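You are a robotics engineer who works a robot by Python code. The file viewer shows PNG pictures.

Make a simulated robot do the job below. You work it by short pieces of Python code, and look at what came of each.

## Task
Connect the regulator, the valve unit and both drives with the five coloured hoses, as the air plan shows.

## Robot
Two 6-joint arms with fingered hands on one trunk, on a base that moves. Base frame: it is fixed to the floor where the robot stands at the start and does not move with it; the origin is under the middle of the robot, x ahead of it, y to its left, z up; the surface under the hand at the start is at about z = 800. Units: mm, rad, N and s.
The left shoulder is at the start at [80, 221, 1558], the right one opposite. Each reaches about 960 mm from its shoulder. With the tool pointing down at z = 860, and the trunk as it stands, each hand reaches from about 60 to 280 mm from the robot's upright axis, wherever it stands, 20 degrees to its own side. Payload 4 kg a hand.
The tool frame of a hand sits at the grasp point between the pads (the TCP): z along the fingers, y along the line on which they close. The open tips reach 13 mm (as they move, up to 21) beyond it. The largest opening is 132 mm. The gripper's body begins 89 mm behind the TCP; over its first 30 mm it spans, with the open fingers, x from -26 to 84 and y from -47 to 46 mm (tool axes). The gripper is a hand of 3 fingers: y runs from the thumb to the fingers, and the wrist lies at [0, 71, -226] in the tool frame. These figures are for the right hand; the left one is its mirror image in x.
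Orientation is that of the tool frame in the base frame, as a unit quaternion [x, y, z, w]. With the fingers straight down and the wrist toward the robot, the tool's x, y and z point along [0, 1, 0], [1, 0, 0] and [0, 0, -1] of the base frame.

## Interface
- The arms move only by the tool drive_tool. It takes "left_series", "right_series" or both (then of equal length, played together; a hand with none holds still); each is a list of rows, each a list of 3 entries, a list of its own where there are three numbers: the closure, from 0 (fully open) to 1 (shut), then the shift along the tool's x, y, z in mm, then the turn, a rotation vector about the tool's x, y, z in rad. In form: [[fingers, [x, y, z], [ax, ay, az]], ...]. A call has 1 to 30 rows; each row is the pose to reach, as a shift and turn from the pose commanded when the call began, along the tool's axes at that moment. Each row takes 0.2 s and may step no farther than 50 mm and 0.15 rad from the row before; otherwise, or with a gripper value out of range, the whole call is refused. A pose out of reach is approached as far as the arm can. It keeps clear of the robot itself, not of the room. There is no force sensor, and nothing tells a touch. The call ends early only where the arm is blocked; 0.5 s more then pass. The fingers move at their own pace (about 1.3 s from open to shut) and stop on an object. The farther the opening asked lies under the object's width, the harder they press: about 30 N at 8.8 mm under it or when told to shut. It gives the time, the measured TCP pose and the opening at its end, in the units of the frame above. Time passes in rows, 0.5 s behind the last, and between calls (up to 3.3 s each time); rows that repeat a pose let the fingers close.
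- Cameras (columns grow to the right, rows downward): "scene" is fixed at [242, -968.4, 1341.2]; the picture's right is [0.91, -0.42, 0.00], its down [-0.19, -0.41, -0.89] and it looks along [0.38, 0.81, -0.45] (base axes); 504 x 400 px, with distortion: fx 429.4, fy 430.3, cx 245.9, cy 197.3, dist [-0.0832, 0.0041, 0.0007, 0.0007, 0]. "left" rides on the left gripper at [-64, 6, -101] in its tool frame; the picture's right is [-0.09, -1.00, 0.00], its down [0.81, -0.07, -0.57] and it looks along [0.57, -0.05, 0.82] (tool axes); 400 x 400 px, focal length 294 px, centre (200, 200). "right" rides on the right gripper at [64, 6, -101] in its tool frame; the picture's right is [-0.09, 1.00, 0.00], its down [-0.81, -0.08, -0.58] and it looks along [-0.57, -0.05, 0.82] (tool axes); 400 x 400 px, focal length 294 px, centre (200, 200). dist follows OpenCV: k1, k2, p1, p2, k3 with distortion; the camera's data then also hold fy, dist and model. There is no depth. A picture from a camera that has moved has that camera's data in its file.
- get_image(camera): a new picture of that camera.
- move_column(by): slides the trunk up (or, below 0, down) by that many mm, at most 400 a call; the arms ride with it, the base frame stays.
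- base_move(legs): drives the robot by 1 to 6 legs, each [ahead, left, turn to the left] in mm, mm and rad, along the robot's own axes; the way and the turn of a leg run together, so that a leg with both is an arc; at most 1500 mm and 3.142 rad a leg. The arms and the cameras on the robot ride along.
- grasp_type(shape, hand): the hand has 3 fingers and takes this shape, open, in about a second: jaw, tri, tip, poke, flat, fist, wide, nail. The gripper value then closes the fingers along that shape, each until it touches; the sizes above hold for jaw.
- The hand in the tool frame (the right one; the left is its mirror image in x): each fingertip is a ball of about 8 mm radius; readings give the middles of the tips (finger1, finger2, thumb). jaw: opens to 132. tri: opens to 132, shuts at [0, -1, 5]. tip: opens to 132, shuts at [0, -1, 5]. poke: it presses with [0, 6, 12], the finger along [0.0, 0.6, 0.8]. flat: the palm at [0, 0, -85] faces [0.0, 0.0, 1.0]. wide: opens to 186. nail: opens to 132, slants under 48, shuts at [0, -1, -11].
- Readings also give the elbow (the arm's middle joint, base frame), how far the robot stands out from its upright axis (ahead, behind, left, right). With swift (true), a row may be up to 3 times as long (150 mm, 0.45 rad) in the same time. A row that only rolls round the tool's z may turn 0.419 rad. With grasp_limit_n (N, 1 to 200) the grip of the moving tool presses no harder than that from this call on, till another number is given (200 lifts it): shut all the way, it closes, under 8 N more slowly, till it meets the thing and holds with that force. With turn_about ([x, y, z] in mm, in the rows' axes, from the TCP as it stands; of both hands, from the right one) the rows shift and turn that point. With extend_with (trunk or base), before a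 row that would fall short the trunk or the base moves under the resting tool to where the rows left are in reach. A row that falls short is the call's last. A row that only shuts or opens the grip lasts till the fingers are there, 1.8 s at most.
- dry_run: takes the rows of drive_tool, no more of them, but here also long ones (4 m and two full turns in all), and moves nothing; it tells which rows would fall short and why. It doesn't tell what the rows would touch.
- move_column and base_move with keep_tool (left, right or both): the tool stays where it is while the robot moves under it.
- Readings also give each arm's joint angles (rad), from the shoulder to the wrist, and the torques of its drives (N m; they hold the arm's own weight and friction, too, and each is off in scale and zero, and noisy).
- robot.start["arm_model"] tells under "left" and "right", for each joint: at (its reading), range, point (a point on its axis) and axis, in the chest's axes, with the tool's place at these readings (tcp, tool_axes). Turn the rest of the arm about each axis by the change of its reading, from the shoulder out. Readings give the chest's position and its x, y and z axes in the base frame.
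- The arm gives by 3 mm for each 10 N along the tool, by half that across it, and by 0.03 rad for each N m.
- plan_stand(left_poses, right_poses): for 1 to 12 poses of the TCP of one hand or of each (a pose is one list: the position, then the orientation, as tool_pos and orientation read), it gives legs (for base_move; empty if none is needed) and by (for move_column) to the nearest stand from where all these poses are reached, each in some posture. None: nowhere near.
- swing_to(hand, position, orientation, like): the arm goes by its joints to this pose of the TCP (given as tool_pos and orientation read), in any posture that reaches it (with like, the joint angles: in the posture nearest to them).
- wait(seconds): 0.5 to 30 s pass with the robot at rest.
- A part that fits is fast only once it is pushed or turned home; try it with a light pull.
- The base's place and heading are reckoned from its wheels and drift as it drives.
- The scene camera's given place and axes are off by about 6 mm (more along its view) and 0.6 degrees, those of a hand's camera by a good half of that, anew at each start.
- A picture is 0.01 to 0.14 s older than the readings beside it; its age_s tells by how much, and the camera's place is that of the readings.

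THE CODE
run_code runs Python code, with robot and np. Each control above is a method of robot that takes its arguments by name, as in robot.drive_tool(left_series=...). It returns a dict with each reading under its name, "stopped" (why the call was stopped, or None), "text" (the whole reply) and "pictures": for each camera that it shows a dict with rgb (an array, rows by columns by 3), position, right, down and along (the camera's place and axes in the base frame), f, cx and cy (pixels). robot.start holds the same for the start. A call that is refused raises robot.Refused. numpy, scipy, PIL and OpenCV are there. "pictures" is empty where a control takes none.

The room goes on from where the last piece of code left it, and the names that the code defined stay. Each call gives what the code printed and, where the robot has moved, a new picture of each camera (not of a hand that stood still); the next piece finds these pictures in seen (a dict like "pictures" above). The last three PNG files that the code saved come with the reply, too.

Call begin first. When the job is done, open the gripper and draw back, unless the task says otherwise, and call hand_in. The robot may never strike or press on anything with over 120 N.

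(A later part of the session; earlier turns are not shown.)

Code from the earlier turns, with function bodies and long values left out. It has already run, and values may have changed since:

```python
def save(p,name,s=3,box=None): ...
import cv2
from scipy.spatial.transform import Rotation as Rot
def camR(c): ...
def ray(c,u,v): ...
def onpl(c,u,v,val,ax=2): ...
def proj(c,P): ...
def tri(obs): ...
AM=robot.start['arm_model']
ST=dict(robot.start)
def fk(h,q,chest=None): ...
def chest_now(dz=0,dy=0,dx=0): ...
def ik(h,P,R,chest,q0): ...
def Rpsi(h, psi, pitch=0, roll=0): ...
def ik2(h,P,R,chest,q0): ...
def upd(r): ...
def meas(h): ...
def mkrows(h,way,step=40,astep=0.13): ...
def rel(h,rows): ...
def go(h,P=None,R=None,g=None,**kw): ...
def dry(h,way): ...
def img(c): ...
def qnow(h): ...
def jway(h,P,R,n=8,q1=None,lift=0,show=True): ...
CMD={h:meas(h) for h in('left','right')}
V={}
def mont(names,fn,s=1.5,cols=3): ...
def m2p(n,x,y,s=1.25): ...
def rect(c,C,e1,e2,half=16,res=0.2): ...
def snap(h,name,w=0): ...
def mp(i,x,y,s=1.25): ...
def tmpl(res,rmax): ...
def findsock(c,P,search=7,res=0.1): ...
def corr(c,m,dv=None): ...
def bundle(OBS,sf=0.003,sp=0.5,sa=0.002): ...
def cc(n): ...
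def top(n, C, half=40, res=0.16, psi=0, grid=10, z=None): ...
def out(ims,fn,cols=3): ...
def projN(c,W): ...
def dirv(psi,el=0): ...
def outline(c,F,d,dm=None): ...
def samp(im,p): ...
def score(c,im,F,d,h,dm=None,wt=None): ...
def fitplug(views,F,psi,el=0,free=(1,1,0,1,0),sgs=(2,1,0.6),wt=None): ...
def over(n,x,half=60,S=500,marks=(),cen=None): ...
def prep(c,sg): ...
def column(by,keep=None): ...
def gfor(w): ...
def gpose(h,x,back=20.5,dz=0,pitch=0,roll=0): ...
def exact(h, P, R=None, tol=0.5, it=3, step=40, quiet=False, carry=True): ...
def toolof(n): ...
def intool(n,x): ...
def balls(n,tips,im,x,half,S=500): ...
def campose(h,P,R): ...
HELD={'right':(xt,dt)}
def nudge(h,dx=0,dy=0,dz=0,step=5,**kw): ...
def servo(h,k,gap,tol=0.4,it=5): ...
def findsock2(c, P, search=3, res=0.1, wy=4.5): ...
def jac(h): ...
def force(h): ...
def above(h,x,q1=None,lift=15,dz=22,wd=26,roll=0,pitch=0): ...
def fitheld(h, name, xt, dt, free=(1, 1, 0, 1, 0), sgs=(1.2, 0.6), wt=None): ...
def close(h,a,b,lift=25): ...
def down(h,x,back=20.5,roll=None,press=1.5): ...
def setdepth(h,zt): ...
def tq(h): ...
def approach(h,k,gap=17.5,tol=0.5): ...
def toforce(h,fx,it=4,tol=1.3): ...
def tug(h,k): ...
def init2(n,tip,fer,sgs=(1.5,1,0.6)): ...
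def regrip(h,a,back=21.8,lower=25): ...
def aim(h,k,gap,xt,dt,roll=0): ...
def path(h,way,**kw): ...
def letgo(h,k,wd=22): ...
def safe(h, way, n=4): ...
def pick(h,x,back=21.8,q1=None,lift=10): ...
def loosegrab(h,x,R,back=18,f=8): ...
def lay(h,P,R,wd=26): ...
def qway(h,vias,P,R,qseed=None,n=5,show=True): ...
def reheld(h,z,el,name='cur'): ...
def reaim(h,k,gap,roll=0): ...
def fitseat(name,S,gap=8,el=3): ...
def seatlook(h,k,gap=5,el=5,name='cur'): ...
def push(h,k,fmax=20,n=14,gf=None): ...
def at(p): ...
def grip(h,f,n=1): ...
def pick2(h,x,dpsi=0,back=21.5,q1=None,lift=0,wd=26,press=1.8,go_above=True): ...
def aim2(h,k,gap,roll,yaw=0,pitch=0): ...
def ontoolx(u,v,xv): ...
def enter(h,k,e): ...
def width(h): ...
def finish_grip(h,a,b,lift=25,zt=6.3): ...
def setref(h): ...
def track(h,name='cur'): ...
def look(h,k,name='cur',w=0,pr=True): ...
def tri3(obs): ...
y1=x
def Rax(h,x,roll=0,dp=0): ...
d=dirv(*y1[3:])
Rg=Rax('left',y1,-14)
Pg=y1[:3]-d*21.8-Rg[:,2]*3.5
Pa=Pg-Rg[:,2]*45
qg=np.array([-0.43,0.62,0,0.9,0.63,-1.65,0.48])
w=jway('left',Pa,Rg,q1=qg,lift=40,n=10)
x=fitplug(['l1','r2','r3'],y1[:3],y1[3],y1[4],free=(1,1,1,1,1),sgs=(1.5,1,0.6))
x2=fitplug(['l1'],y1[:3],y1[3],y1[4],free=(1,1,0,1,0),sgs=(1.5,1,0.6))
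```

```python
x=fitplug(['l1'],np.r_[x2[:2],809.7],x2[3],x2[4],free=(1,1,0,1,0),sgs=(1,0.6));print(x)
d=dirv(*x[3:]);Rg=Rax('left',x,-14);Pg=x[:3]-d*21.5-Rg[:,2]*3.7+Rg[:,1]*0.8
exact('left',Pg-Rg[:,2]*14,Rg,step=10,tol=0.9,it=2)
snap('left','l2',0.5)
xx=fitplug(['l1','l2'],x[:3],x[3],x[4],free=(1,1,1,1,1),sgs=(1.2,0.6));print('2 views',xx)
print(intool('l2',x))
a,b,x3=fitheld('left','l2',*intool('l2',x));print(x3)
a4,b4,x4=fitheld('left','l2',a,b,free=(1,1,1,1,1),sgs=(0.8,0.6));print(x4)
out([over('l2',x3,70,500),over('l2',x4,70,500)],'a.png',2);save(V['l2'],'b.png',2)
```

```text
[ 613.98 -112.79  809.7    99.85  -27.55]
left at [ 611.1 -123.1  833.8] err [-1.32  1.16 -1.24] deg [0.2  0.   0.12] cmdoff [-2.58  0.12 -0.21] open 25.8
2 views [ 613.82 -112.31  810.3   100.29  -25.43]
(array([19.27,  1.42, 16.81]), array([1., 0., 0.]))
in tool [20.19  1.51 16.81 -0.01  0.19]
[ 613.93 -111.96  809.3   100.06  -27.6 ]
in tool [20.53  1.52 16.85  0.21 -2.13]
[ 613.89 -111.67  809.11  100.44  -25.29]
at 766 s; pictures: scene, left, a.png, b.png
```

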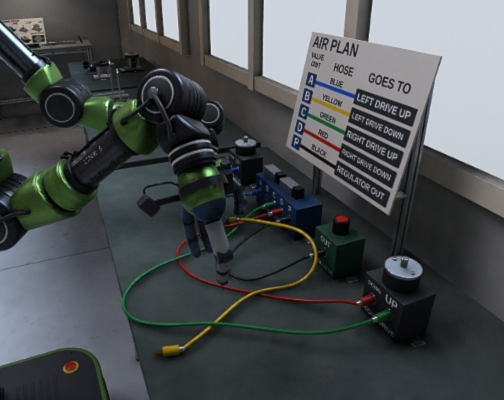

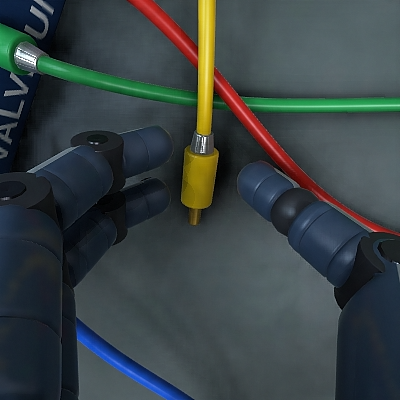

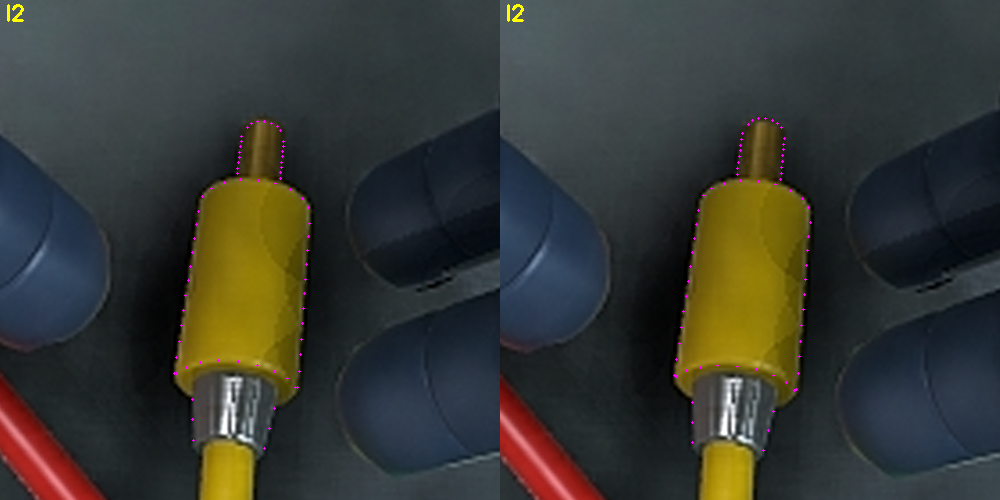

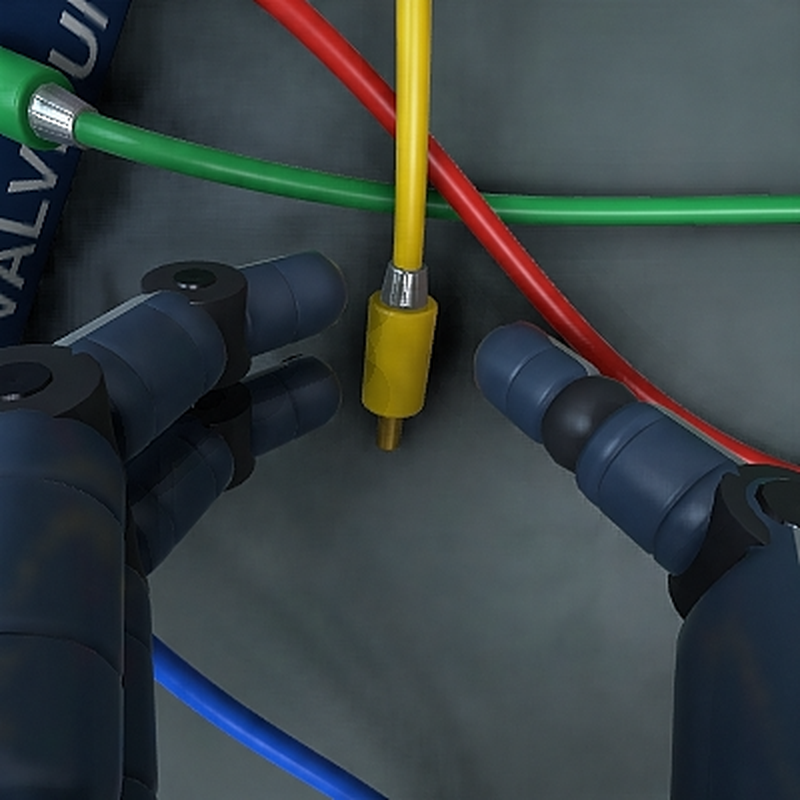

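```python
Rc=CMD['left'][1]
go('left',CMD['left'][0]+Rc@np.array([-1.0,2.2,13.3]),step=5)
snap('left','l3',0.5)
a,b,x4=fitheld('left','l3',np.array([21.4,-0.7,3.6]),b4,free=(1,1,1,1,1),sgs=(1.2,0.8,0.6));print(x4)
print(intool('l3',x3),ST['left_fingertips'])
out([balls('l3',ST['left_fingertips'],over('l3',x4,70,600),x4,70,600)],'a.png',1);save(V['l3'],'b.png',2)
```

```text
left at [ 619.1 -129.9  820.1] err [ 2.86 -0.17 -4.22] deg [0.2  0.   0.12] open 25.8 q [-0.43  0.61  0.    0.88  0.63 -1.63  0.48]
in tool [21.44 -0.36  2.08  0.44 -3.01]
[ 614.28 -111.96  809.64  100.3   -24.34]
(array([21.65, -0.77,  2.26]), array([ 1., -0.,  0.])) [[-11.5, 21.1, 6.0], [12.4, 20.6, 3.5], [0.1, -22.4, 3.4]]
at 768 s; pictures: scene, left, a.png, b.png
```

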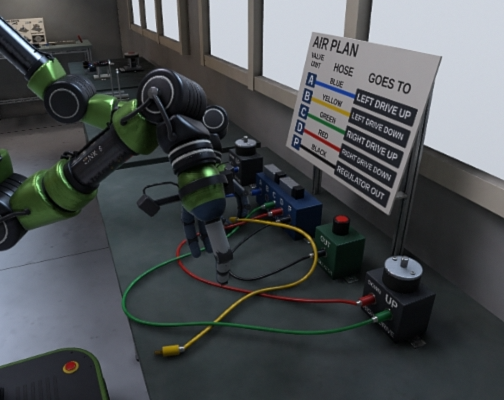

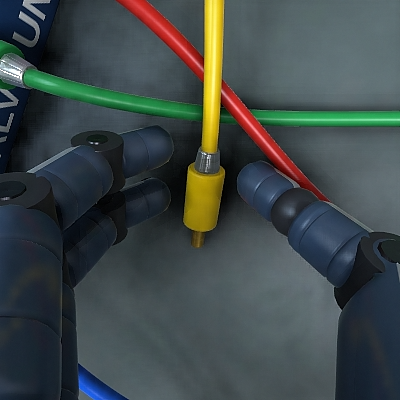

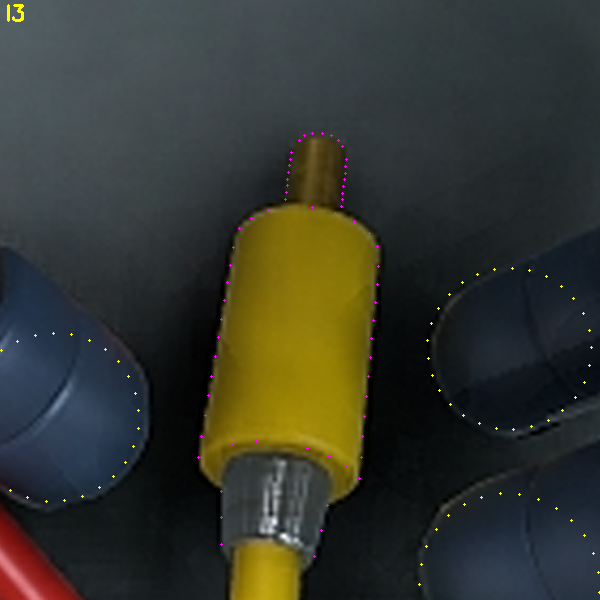

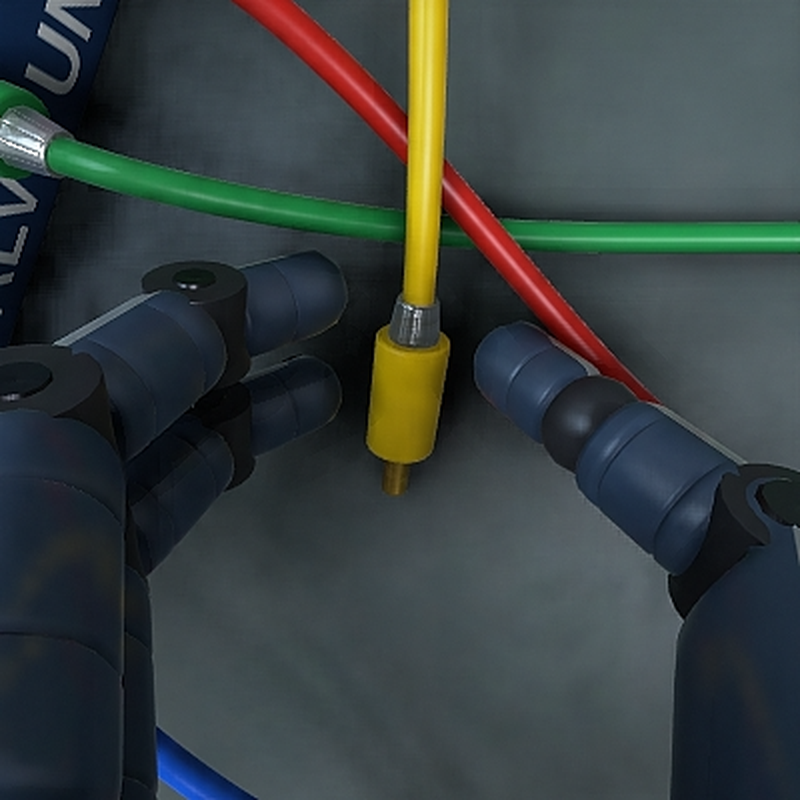

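```python
go('left',CMD['left'][0]+Rc@np.array([0,0,-0.6]),quiet=True)
grip('left',6);snap('left','h0')
a,b,xx=fitheld('left','h0',np.array([21.4,-1.5,2.6]),np.array([1,-0.07,0]),free=(1,1,0,1,0));print(width('left'))
grip('left',10)
go('left',CMD['left'][0]+np.array([0,3,25]),step=8);snap('left','held')
a,b,xx=fitheld('left','held',a,b,wt=dict(t=2,p=1.5));HELD['left']=(a,b)
fitheld('left','held',a,b,free=(1,1,1,1,1),sgs=(0.8,0.6));print(width('left'),ST['left_fingertips'])
out([over('h0',xx,70,600),balls('held',ST['left_fingertips'],over('held',xx,70,600),xx,70,600)],'a.png',2)
```

```text
grip 6 8.5 [[-11.3, 11.4, 6.5], [11.4, 14.0, 6.3], [0.2, -12.0, 3.8]] [ 617.9 -128.6  822.8]
in tool [20.21  0.39  2.6  -0.5   0.  ]
24.7
grip 10 8.4 [[-11.6, 11.7, 5.0], [11.8, 13.4, 6.2], [0.2, -12.0, 3.8]] [ 617.9 -128.6  822.7]
left at [ 617.1 -126.2  847.6] err [ 1.05  0.29 -2.24] deg [0.2  0.   0.12] open 8.4 q [-0.42  0.58  0.    1.    0.64 -1.71  0.53]
in tool [20.56  0.37  2.6  -0.48  0.  ]
in tool [25.33  0.04  7.94 -0.78 -6.72]
24.85 [[-11.6, 11.7, 5.0], [11.8, 14.0, 4.3], [0.2, -12.0, 3.8]]
at 773 s; pictures: scene, left, a.png
```

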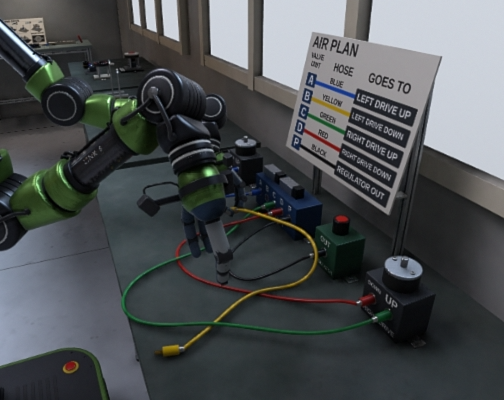

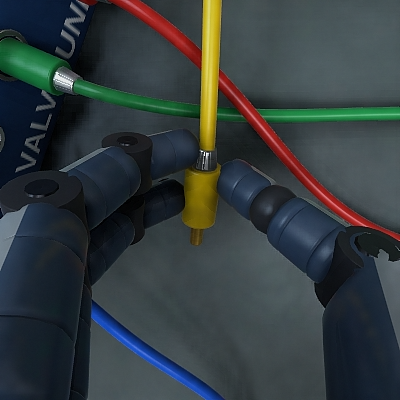

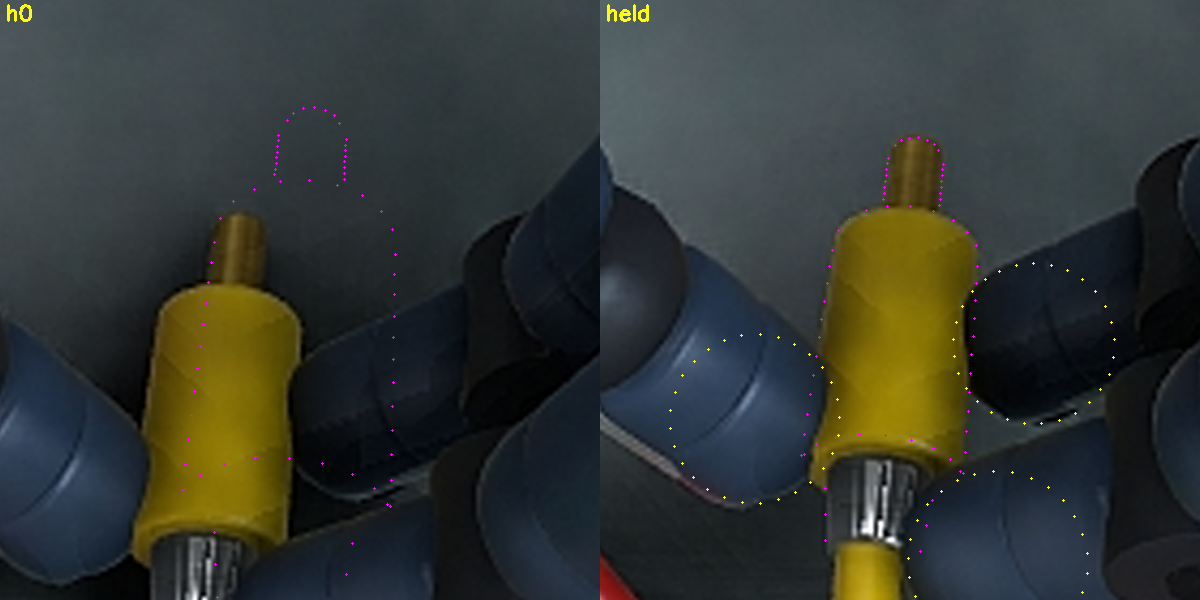

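```python
def test(h,W,dz=0,q=None):
    q=qnow(h) if q is None else q
    for p,a in W:
        R_=Rpsi(h,*a);q,e=ik2(h,np.array(p,float),R_,chest_now(dz),q);print(p,a,q,round(e,1),(np.array(p)+R_@[0,71,-226]).round(0))
    return [(np.array(p,float),Rpsi(h,*a)) for p,a in W]
W=[((605,-100,890),(97,-10,-22)),((590,-30,950),(90,5,-32)),((580,50,1010),(80,15,-40)),((570,130,1070),(75,20,-48)),((560,210,1130),(70,25,-55))]
WW=test('left',W)
WW=test('left',W,dz=100)
```

```text
(605, -100, 890) (97, -10, -22) [-0.51  0.58  0.    1.19  0.32 -1.93  0.63] 0.0 [ 583.  -63. 1123.]
(590, -30, 950) (90, 5, -32) [-0.55  0.39  0.    1.58 -0.   -2.01  0.61] 30.7 [ 531.  -50. 1179.]
(580, 50, 1010) (80, 15, -40) [-0.49  0.21  0.    1.93 -0.26 -2.01  0.34] 45.9 [ 485.    7. 1223.]
(570, 130, 1070) (75, 20, -48) [-0.36  0.11  0.    2.2  -0.35 -2.01  0.12] 42.4 [ 443.   84. 1265.]
(560, 210, 1130) (70, 25, -55) [-0.16  0.08  0.    2.39 -0.35 -2.01 -0.1 ] 37.3 [ 408.  164. 1306.]
(605, -100, 890) (97, -10, -22) [-0.51  0.6   0.    0.86  0.3  -1.64  0.53] 0.0 [ 583.  -63. 1123.]
(590, -30, 950) (90, 5, -32) [-0.54  0.41  0.    1.33  0.02 -1.9   0.59] 0.0 [ 531.  -50. 1179.]
(580, 50, 1010) (80, 15, -40) [-0.48  0.24  0.    1.7  -0.2  -2.01  0.39] 1.4 [ 485.    7. 1223.]
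(570, 130, 1070) (75, 20, -48) [-0.35  0.1   0.    2.01 -0.3  -2.01  0.19] 1.6 [ 443.   84. 1265.]
(560, 210, 1130) (70, 25, -55) [-0.17  0.03  0.    2.24 -0.31 -1.99 -0.02] 0.0 [ 408.  164. 1306.]
at 773 s; pictures: none, as the robot has not moved
```

```python
def chk(h,n='ck'):
    snap(h,n);a,b,xx=fitheld(h,n,*HELD[h],wt=dict(t=2,p=1.5),free=(1,1,0,1,0));print('w',width(h),ST[h+'_opening'],ST[h+'_fingertips'])
    return over(n,xx,70,400)
ims=[]
path('left',WW[:1],step=20);column(100,'left');ims.append(chk('left'))
path('left',WW[1:2],step=20);column(80,'left');ims.append(chk('left'))
out(ims,'a.png',2)
save(snap('scene','s'),'c.png',3,(80,50,420,380))
```

```text
left at [607.1 -97.8 890.4] err [2.1 2.2 0.4] deg [-0.01 -0.16  0.26] open 8.4 q [-0.51  0.56  0.    1.22  0.32 -1.94  0.64]
chest [4.2, -2.3, 1486.7] None [array([608.7, -98. , 888.9]), array([ 427.2, -471.2, 1070.4])]
in tool [20.55  0.39  2.6  -0.48  0.  ]
w 24.95 8.4 [[-11.6, 11.7, 5.0], [11.9, 14.2, 6.4], [0.2, -12.0, 3.8]]
left at [587.4 -29.8 948.7] err [-2.6  0.2 -1.3] deg [-0.18  0.05 -0.05] open 8.4 q [-0.54  0.39  0.    1.36  0.02 -1.9   0.6 ]
chest [2.3, -0.9, 1567.3] None [array([587.8, -28.8, 947.4]), array([ 427.6, -470.6, 1151. ])]
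in tool [20.53  0.47  2.6  -0.31  0.  ]
w 24.95 8.4 [[-11.6, 11.7, 5.0], [11.9, 14.2, 6.4], [0.2, -12.0, 3.8]]
at 780 s; pictures: scene, right, left, a.png, c.png
```

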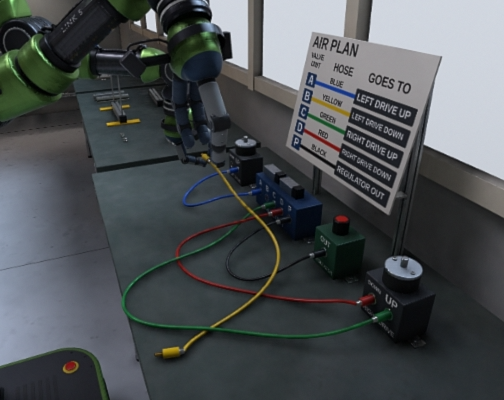

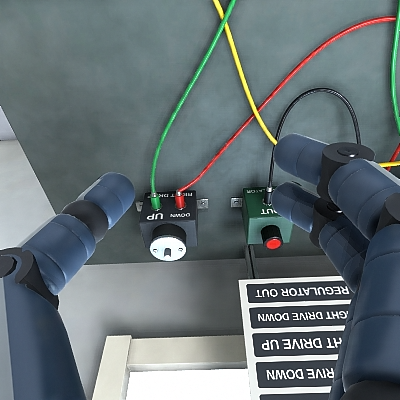

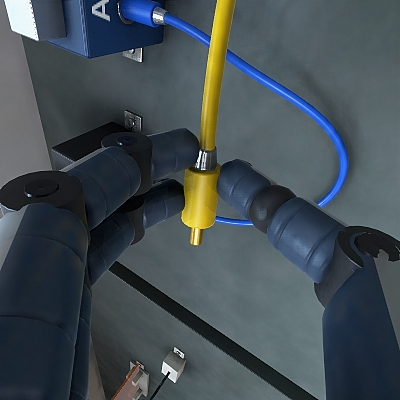

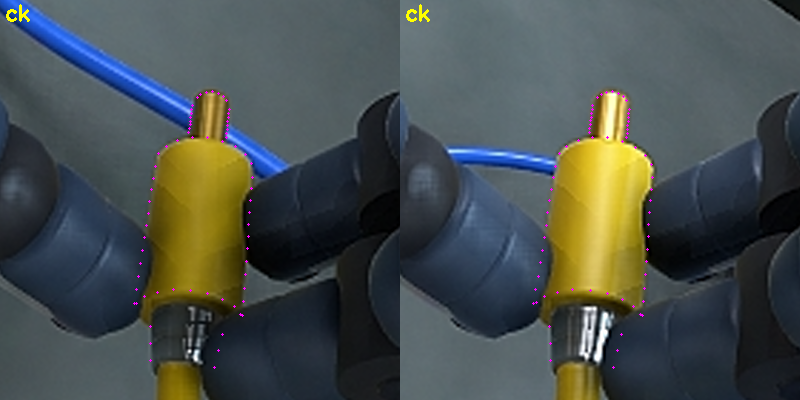

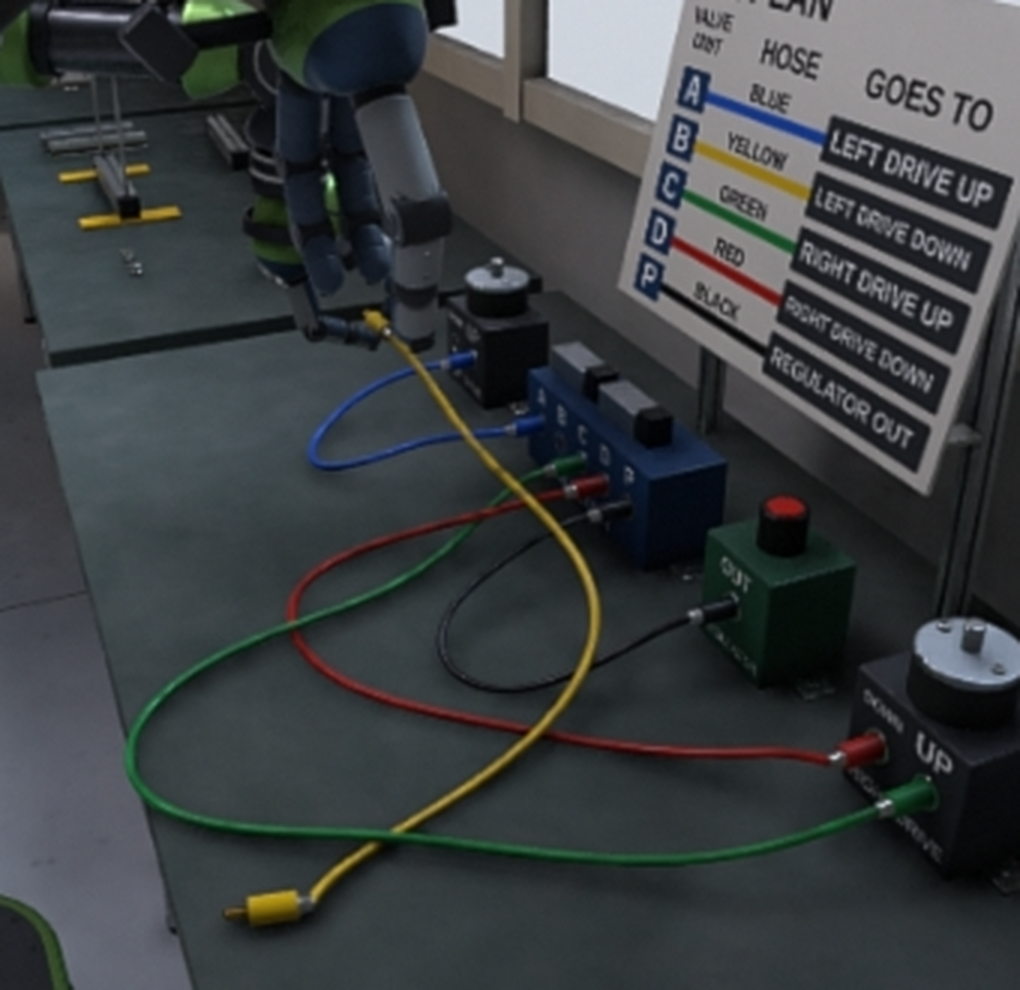

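```python
ims=[]
path('left',WW[2:3],step=15);ims.append(chk('left'))
save(snap('scene','s'),'b.png',3,(80,100,420,380))
path('left',[(np.array([575,90,1045.]),Rpsi('left',77,18,-44))],step=12);ims.append(chk('left'))
out(ims,'a.png',2)
save(snap('scene','s'),'c.png',3,(80,100,420,380))
```

```text
left at [ 579.    47.  1010.7] err [-1.  -3.   0.7] deg [-0.15 -0.01 -0.06] open 8.4 q [-0.49  0.2   0.    1.54 -0.19 -1.8   0.44]
in tool [20.54  0.55  2.6  -0.09  0.  ]
w 24.95 8.4 [[-11.6, 11.7, 5.0], [11.9, 14.2, 6.4], [0.2, -12.0, 3.8]]
left at [ 574.4   89.3 1044.3] err [-0.6 -0.7 -0.7] deg [ 0.12 -0.16 -0.21] open 8.4 q [-0.43  0.11  0.    1.72 -0.25 -1.82  0.35]
in tool [20.57  0.52  2.6  -0.04  0.  ]
w 24.95 8.4 [[-11.6, 11.7, 5.0], [11.9, 14.2, 6.4], [0.2, -12.0, 3.8]]
at 783 s; pictures: scene, left, b.png, a.png, c.png
```

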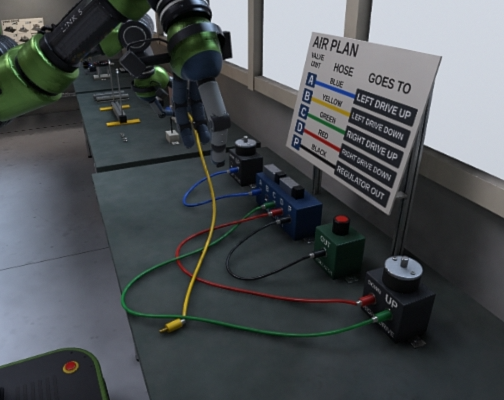

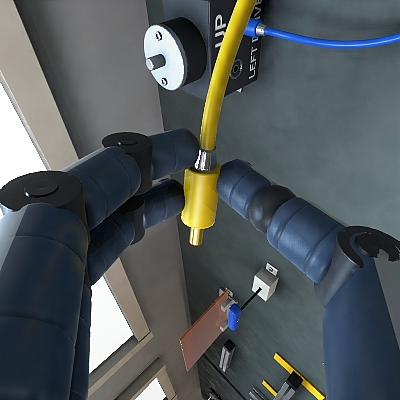

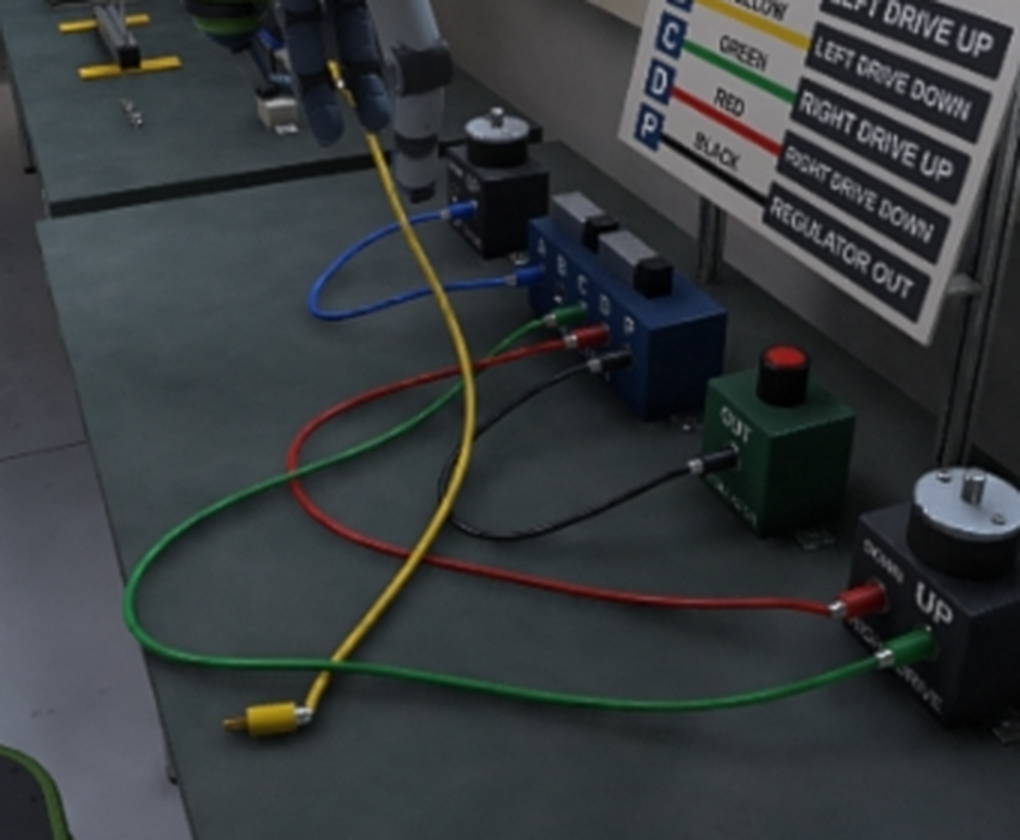

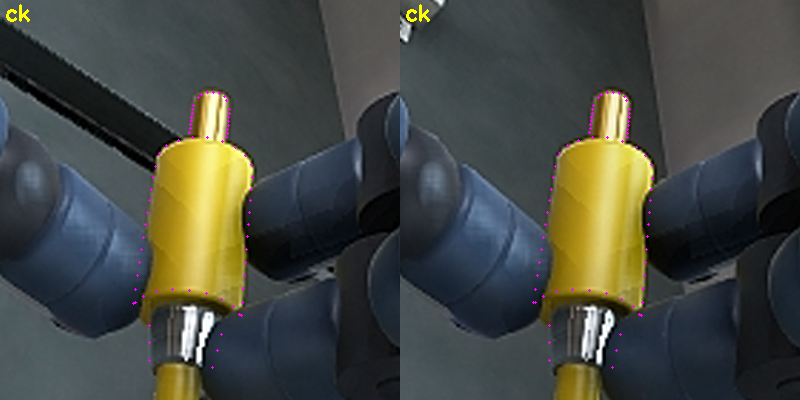

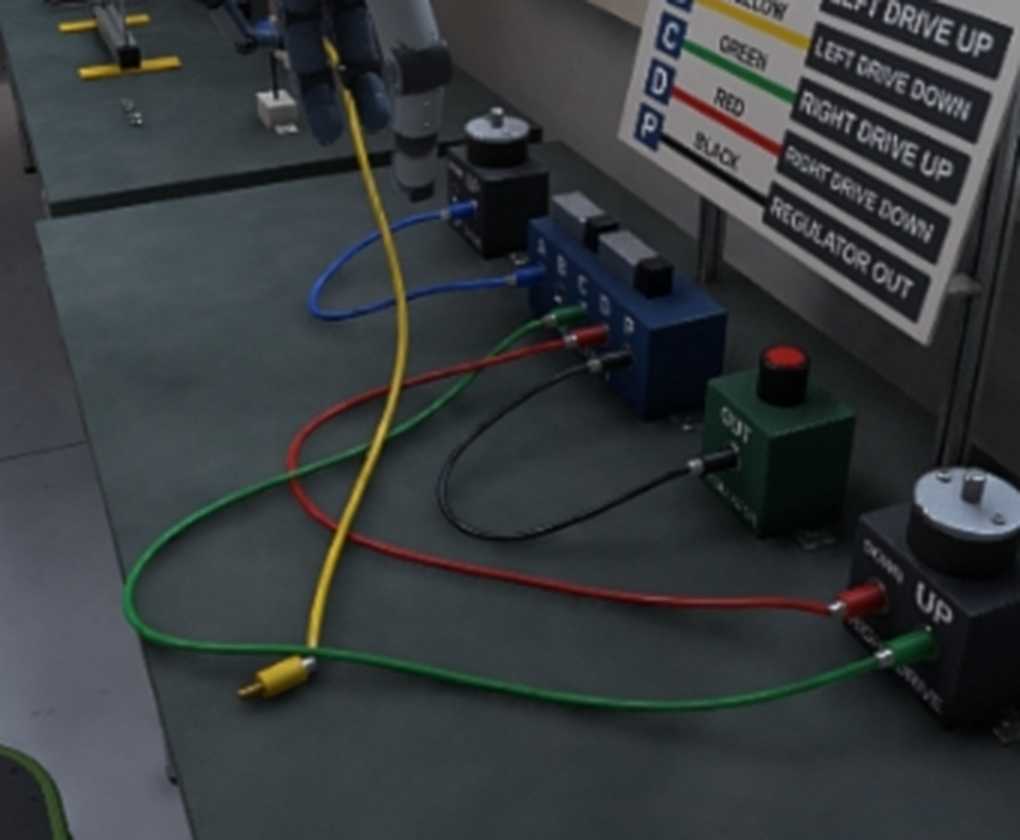

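```python
ims=[]
for p,a in [((572,110,1075),(76,20,-47)),((570,130,1105),(75,22,-50)),((567,150,1135),(73,24,-53))]:
    path('left',[(np.array(p,float),Rpsi('left',*a))],step=10)
    c=snap('scene','s');ims.append(cv2.resize(c['rgb'][200:360,100:260],(640,640),interpolation=cv2.INTER_CUBIC));print(width('left'))
chk('left')
out(ims,'a.png',3)
```

```text
left at [ 572.1  107.9 1076.6] err [ 0.1 -2.1  1.6] deg [ 0.13  0.09 -0.25] open 8.4 q [-0.41  0.07  0.    1.84 -0.29 -1.85  0.32]
24.95
left at [ 570.8  128.4 1105.1] err [ 0.8 -1.6  0.1] deg [ 0.32  0.   -0.28] open 8.4 q [-0.38  0.04  0.    1.94 -0.32 -1.86  0.28]
24.95
left at [ 568.   147.  1136.4] err [ 1.  -3.   1.4] deg [0.24 0.1  0.07] open 8.4 q [-0.35  0.01  0.    2.04 -0.35 -1.87  0.23]
24.95
in tool [20.56  0.52  2.6  -0.09  0.  ]
w 24.95 8.4 [[-11.6, 11.7, 5.0], [11.9, 14.2, 6.4], [0.2, -12.0, 3.8]]
at 787 s; pictures: scene, left, a.png
```

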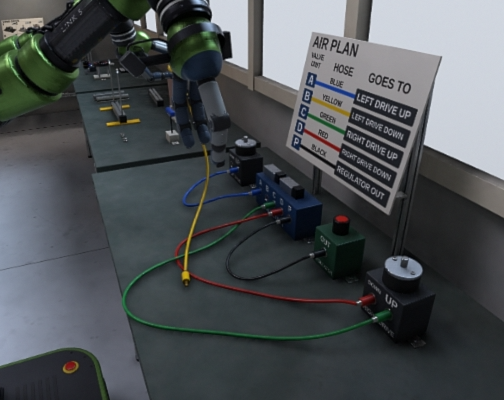

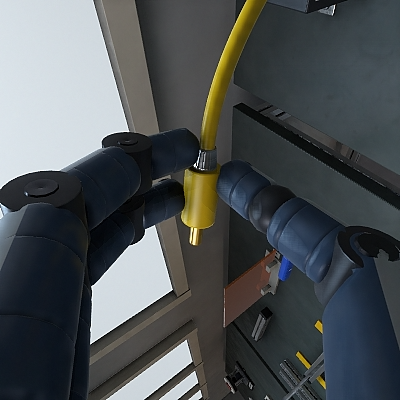

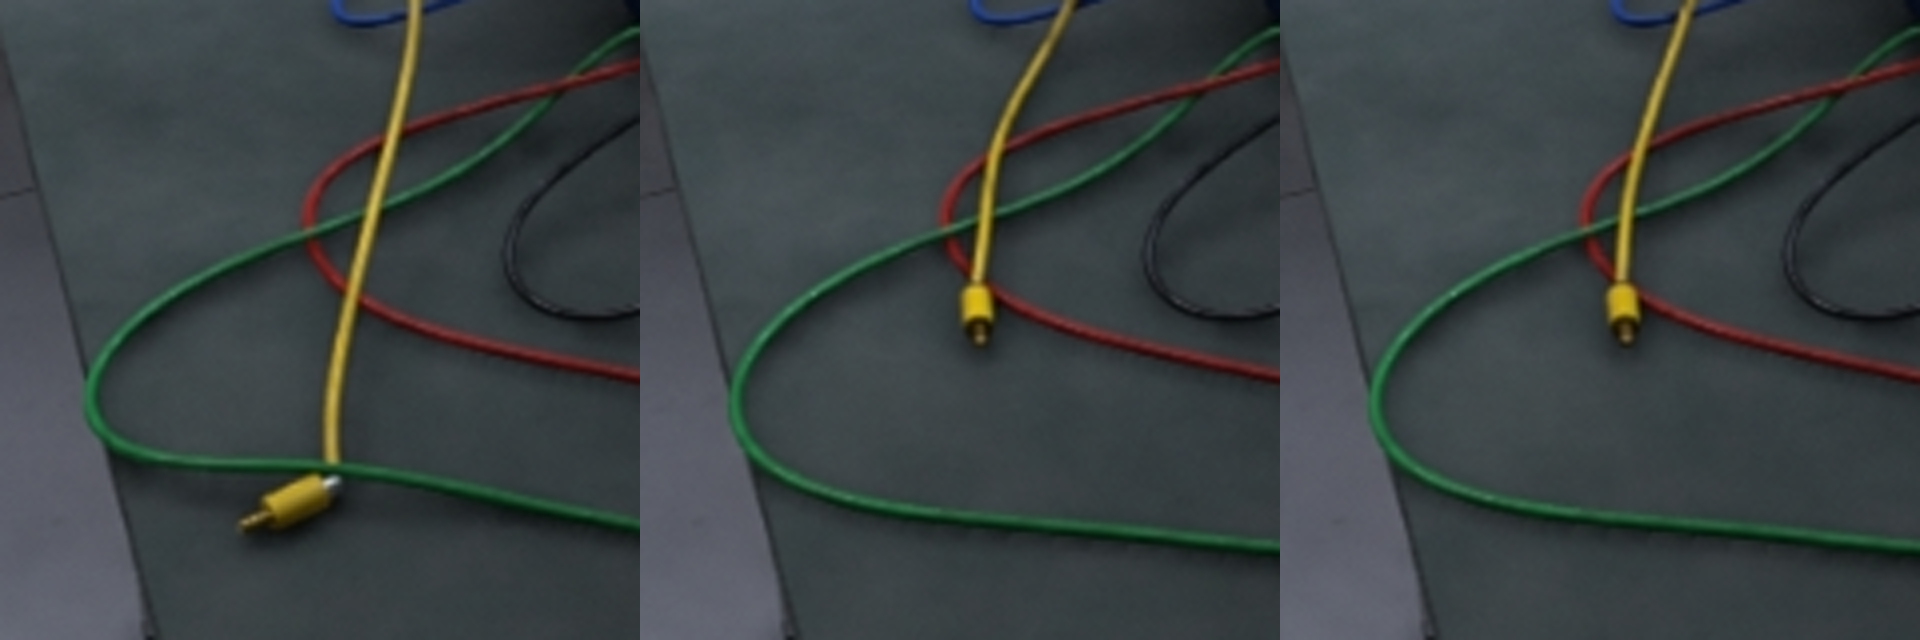

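```python
W=[((565,155,1180),(72,28,-58)),((565,160,1230),(70,32,-63)),((560,170,1280),(68,36,-68)),((555,200,1320),(66,40,-72)),((545,240,1330),(64,40,-74))]
WW=test('left',W)
```

```text
(565, 155, 1180) (72, 28, -58) [-0.36  0.02  0.    2.12 -0.4  -1.88  0.25] 0.0 [ 407.   95. 1346.]
(565, 160, 1230) (70, 32, -63) [-0.38  0.03  0.    2.22 -0.45 -1.91  0.25] 0.0 [ 394.   95. 1380.]
(560, 170, 1280) (68, 36, -68) [-0.38  0.05  0.    2.32 -0.5  -1.94  0.24] 0.0 [ 378.  100. 1414.]
(555, 200, 1320) (66, 40, -72) [-0.32  0.06  0.    2.41 -0.51 -1.95  0.19] 0.0 [ 366.  125. 1441.]
(545, 240, 1330) (64, 40, -74) [-0.17  0.01  0.    2.49 -0.39 -1.9   0.09] 0.0 [ 349.  174. 1446.]
at 787 s; pictures: none, as the robot has not moved
```

```python
W=[((555,165,1180),(72,28,-58)),((545,185,1220),(70,32,-63)),((535,220,1250),(68,34,-66))]
WW=test('left',W);ims=[]
for w_ in WW:
    path('left',[w_],step=12)
    c=snap('scene','s');ims.append(cv2.resize(c['rgb'][170:330,100:260],(640,640),interpolation=cv2.INTER_CUBIC));print(width('left'))
chk('left')
out(ims,'a.png',3)
```

```text
(555, 165, 1180) (72, 28, -58) [-0.35 -0.02  0.    2.16 -0.39 -1.88  0.24] 0.0 [ 397.  105. 1346.]
(545, 185, 1220) (70, 32, -63) [-0.33 -0.05  0.    2.28 -0.43 -1.87  0.22] 0.0 [ 374.  120. 1370.]
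(535, 220, 1250) (68, 34, -66) [-0.23 -0.09  0.    2.39 -0.4  -1.86  0.13] 0.0 [ 356.  156. 1391.]
left at [ 555.8  163.8 1181.9] err [ 0.8 -1.2  1.9] deg [-0.02  0.18 -0.18] open 8.4 q [-0.35 -0.02  0.    2.18 -0.4  -1.89  0.24]
24.95
left at [ 546.5  184.5 1220.8] err [ 1.5 -0.5  0.8] deg [ 0.22  0.19 -0.34] open 8.4 q [-0.33 -0.05  0.    2.29 -0.43 -1.88  0.21]
24.95
left at [ 537.3  218.8 1249.3] err [ 2.3 -1.2 -0.7] deg [ 0.13  0.27 -0.32] open 8.4 q [-0.23 -0.09  0.    2.4  -0.4  -1.86  0.13]
24.95
in tool [20.56  0.64  2.6  -0.33  0.  ]
w 24.95 8.4 [[-11.6, 11.7, 5.0], [11.9, 14.2, 6.4], [0.2, -12.0, 3.8]]
at 792 s; pictures: scene, left, a.png
```

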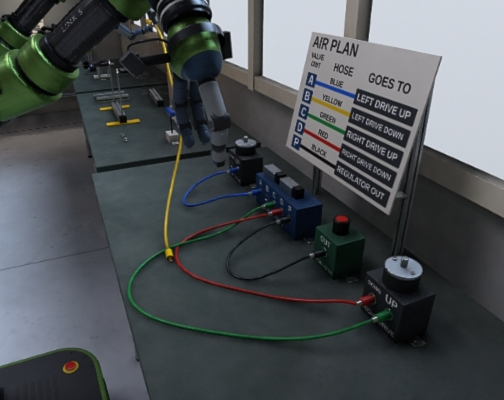

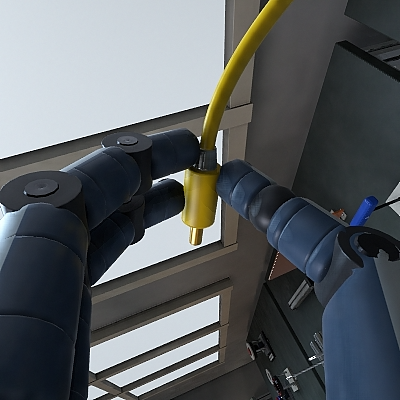

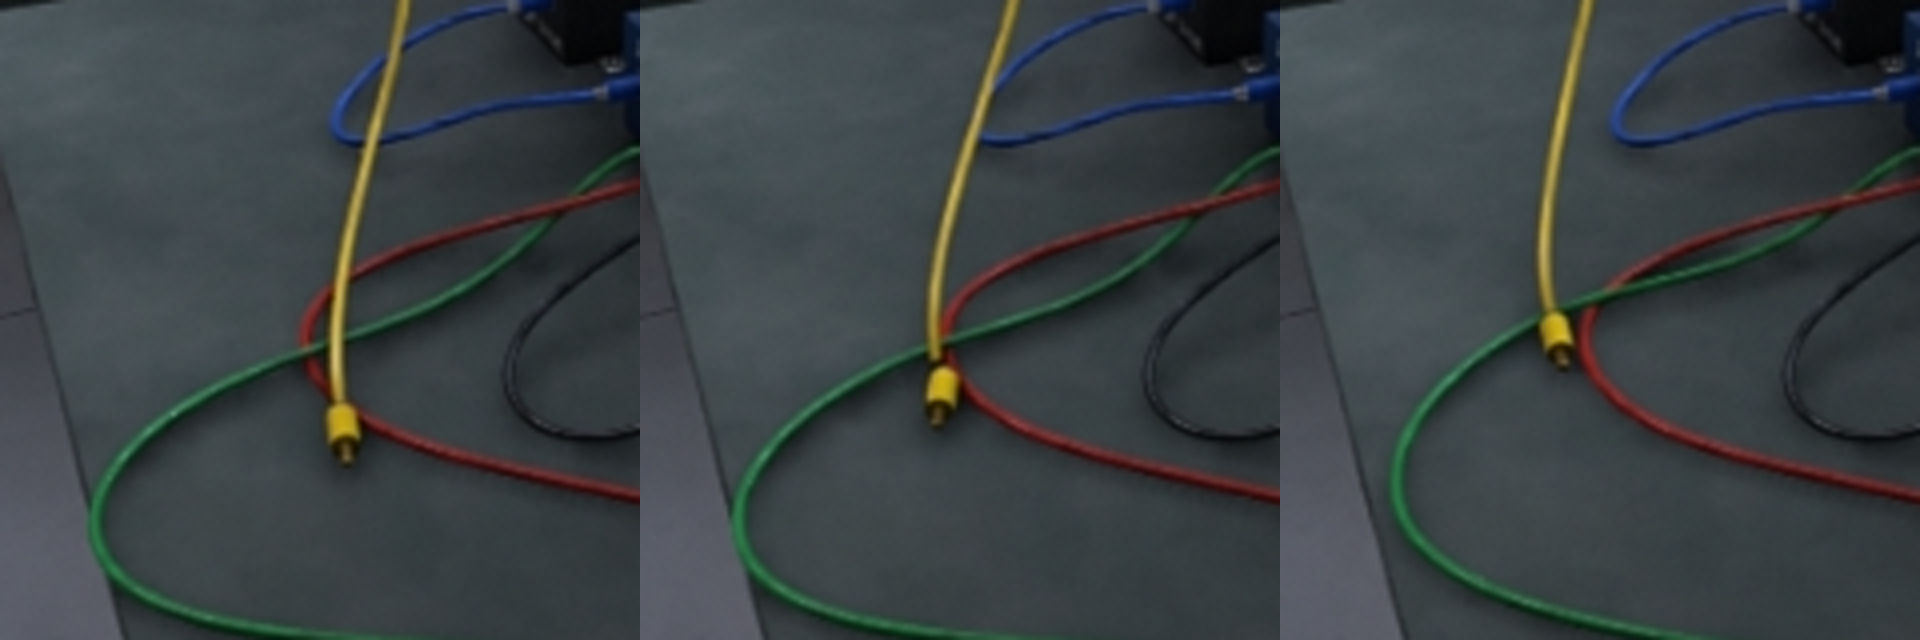

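```python
W=[((552,222,1280),(68,36,-68)),((565,228,1310),(67,38,-70)),((570,245,1335),(66,40,-72))]
WW=test('left',W);ims=[]
for w_ in WW:
    path('left',[w_],step=10)
    c=snap('scene','s');ims.append(cv2.resize(c['rgb'][170:330,100:260],(640,640),interpolation=cv2.INTER_CUBIC));print(width('left'))
chk('left')
out(ims,'a.png',3)
```

```text
(552, 222, 1280) (68, 36, -68) [-0.23 -0.    0.    2.38 -0.43 -1.9   0.13] 0.0 [ 370.  152. 1414.]
(565, 228, 1310) (67, 38, -70) [-0.21  0.07  0.    2.39 -0.44 -1.94  0.11] 0.0 [ 379.  156. 1438.]
(570, 245, 1335) (66, 40, -72) [-0.16  0.11  0.    2.41 -0.43 -1.95  0.07] 0.0 [ 381.  170. 1456.]
left at [ 554.1  222.2 1280.6] err [2.1 0.2 0.6] deg [ 0.1   0.08 -0.03] open 8.4 q [-0.23 -0.01  0.    2.4  -0.43 -1.91  0.13]
24.95
left at [ 566.1  226.7 1310.8] err [ 1.1 -1.3  0.8] deg [-0.09  0.07 -0.4 ] open 8.4 q [-0.21  0.06  0.    2.41 -0.44 -1.95  0.1 ]
24.95
left at [ 571.3  245.7 1336.1] err [1.3 0.7 1.1] deg [ 0.08 -0.13 -0.02] open 8.4 q [-0.16  0.11  0.    2.43 -0.43 -1.96  0.07]
24.95
in tool [20.32  0.69  2.6  -0.39  0.  ]
w 24.95 8.4 [[-11.6, 11.7, 5.0], [11.9, 14.2, 6.4], [0.2, -12.0, 3.8]]
at 797 s; pictures: scene, left, a.png
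```

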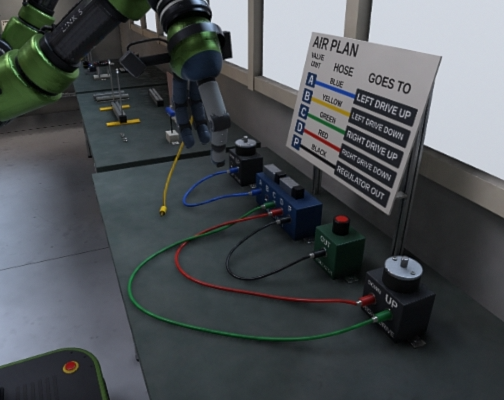

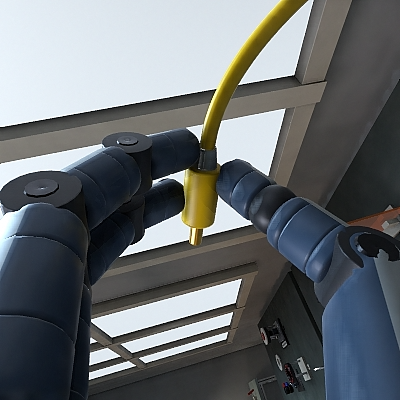

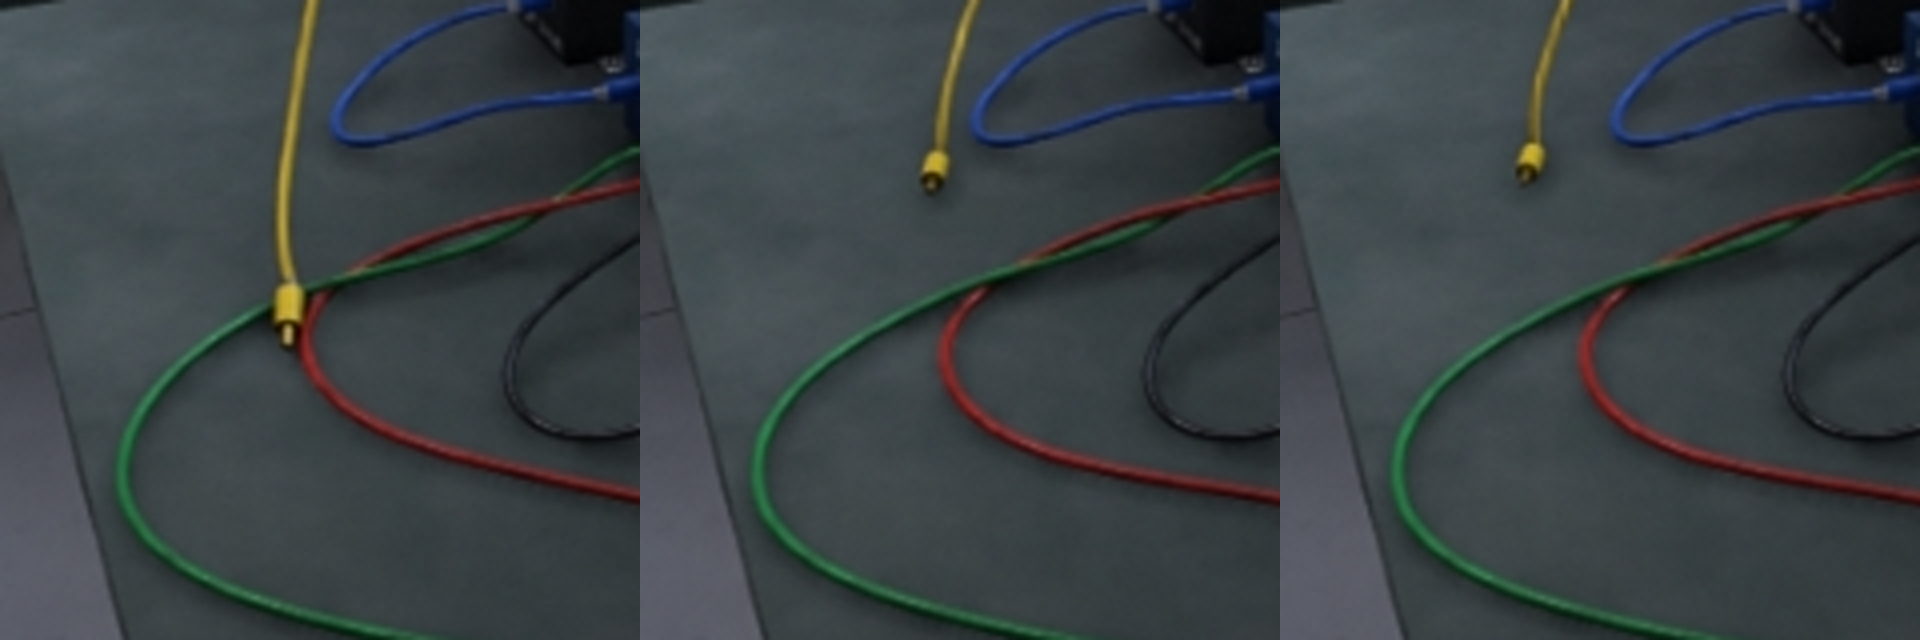

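```python
W=[((570,290,1260),(62,36,-62)),((570,330,1170),(55,30,-48)),((575,345,1080),(45,22,-32)),((585,330,1000),(32,14,-18))]
WW=test('left',W);ims=[]
for w_ in WW:
    path('left',[w_],step=20)
    c=snap('scene','s');ims.append(cv2.resize(c['rgb'][110:290,80:260],(540,540),interpolation=cv2.INTER_CUBIC));print(width('left'))
chk('left')
out(ims,'a.png',2)
```

```text
(570, 290, 1260) (62, 36, -62) [ 0.04  0.03  0.    2.33 -0.28 -1.87 -0.17] 0.0 [ 395.  233. 1409.]
(570, 330, 1170) (55, 30, -48) [ 0.21  0.03  0.    2.13 -0.22 -1.82 -0.54] 0.0 [ 425.  294. 1354.]
(575, 345, 1080) (45, 22, -32) [ 0.25  0.12  0.    1.84 -0.3  -1.78 -0.89] 0.0 [ 479.  321. 1295.]
(585, 330, 1000) (32, 14, -18) [ 0.17  0.23  0.    1.5  -0.44 -1.69 -1.13] 0.0 [ 539.  301. 1230.]
left at [ 570.8  290.2 1260.8] err [0.8 0.2 0.8] deg [ 0.22 -0.12 -0.02] open 8.4 q [ 0.04  0.02  0.    2.34 -0.28 -1.87 -0.18]
24.95
left at [ 570.2  327.9 1172.8] err [ 0.2 -2.1  2.8] deg [-0.02  0.16 -0.05] open 8.1 q [ 0.21  0.03  0.    2.15 -0.22 -1.84 -0.55]
24.95
left at [ 576.6  345.6 1082.6] err [1.6 0.6 2.6] deg [-0.02  0.01  0.01] open 8.1 q [ 0.25  0.12  0.    1.86 -0.3  -1.8  -0.9 ]
24.95
left at [ 587.1  327.1 1002.9] err [ 2.1 -2.9  2.9] deg [-0.03  0.16 -0.07] open 8.1 q [ 0.17  0.23  0.    1.53 -0.44 -1.71 -1.14]
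24.95
in tool [20.57  0.64  2.6  -0.31  0.  ]
w 24.95 8.1 [[-11.6, 11.7, 5.0], [11.9, 14.2, 6.4], [0.2, -12.0, 3.8]]
at 806 s; pictures: scene, left, a.png
```

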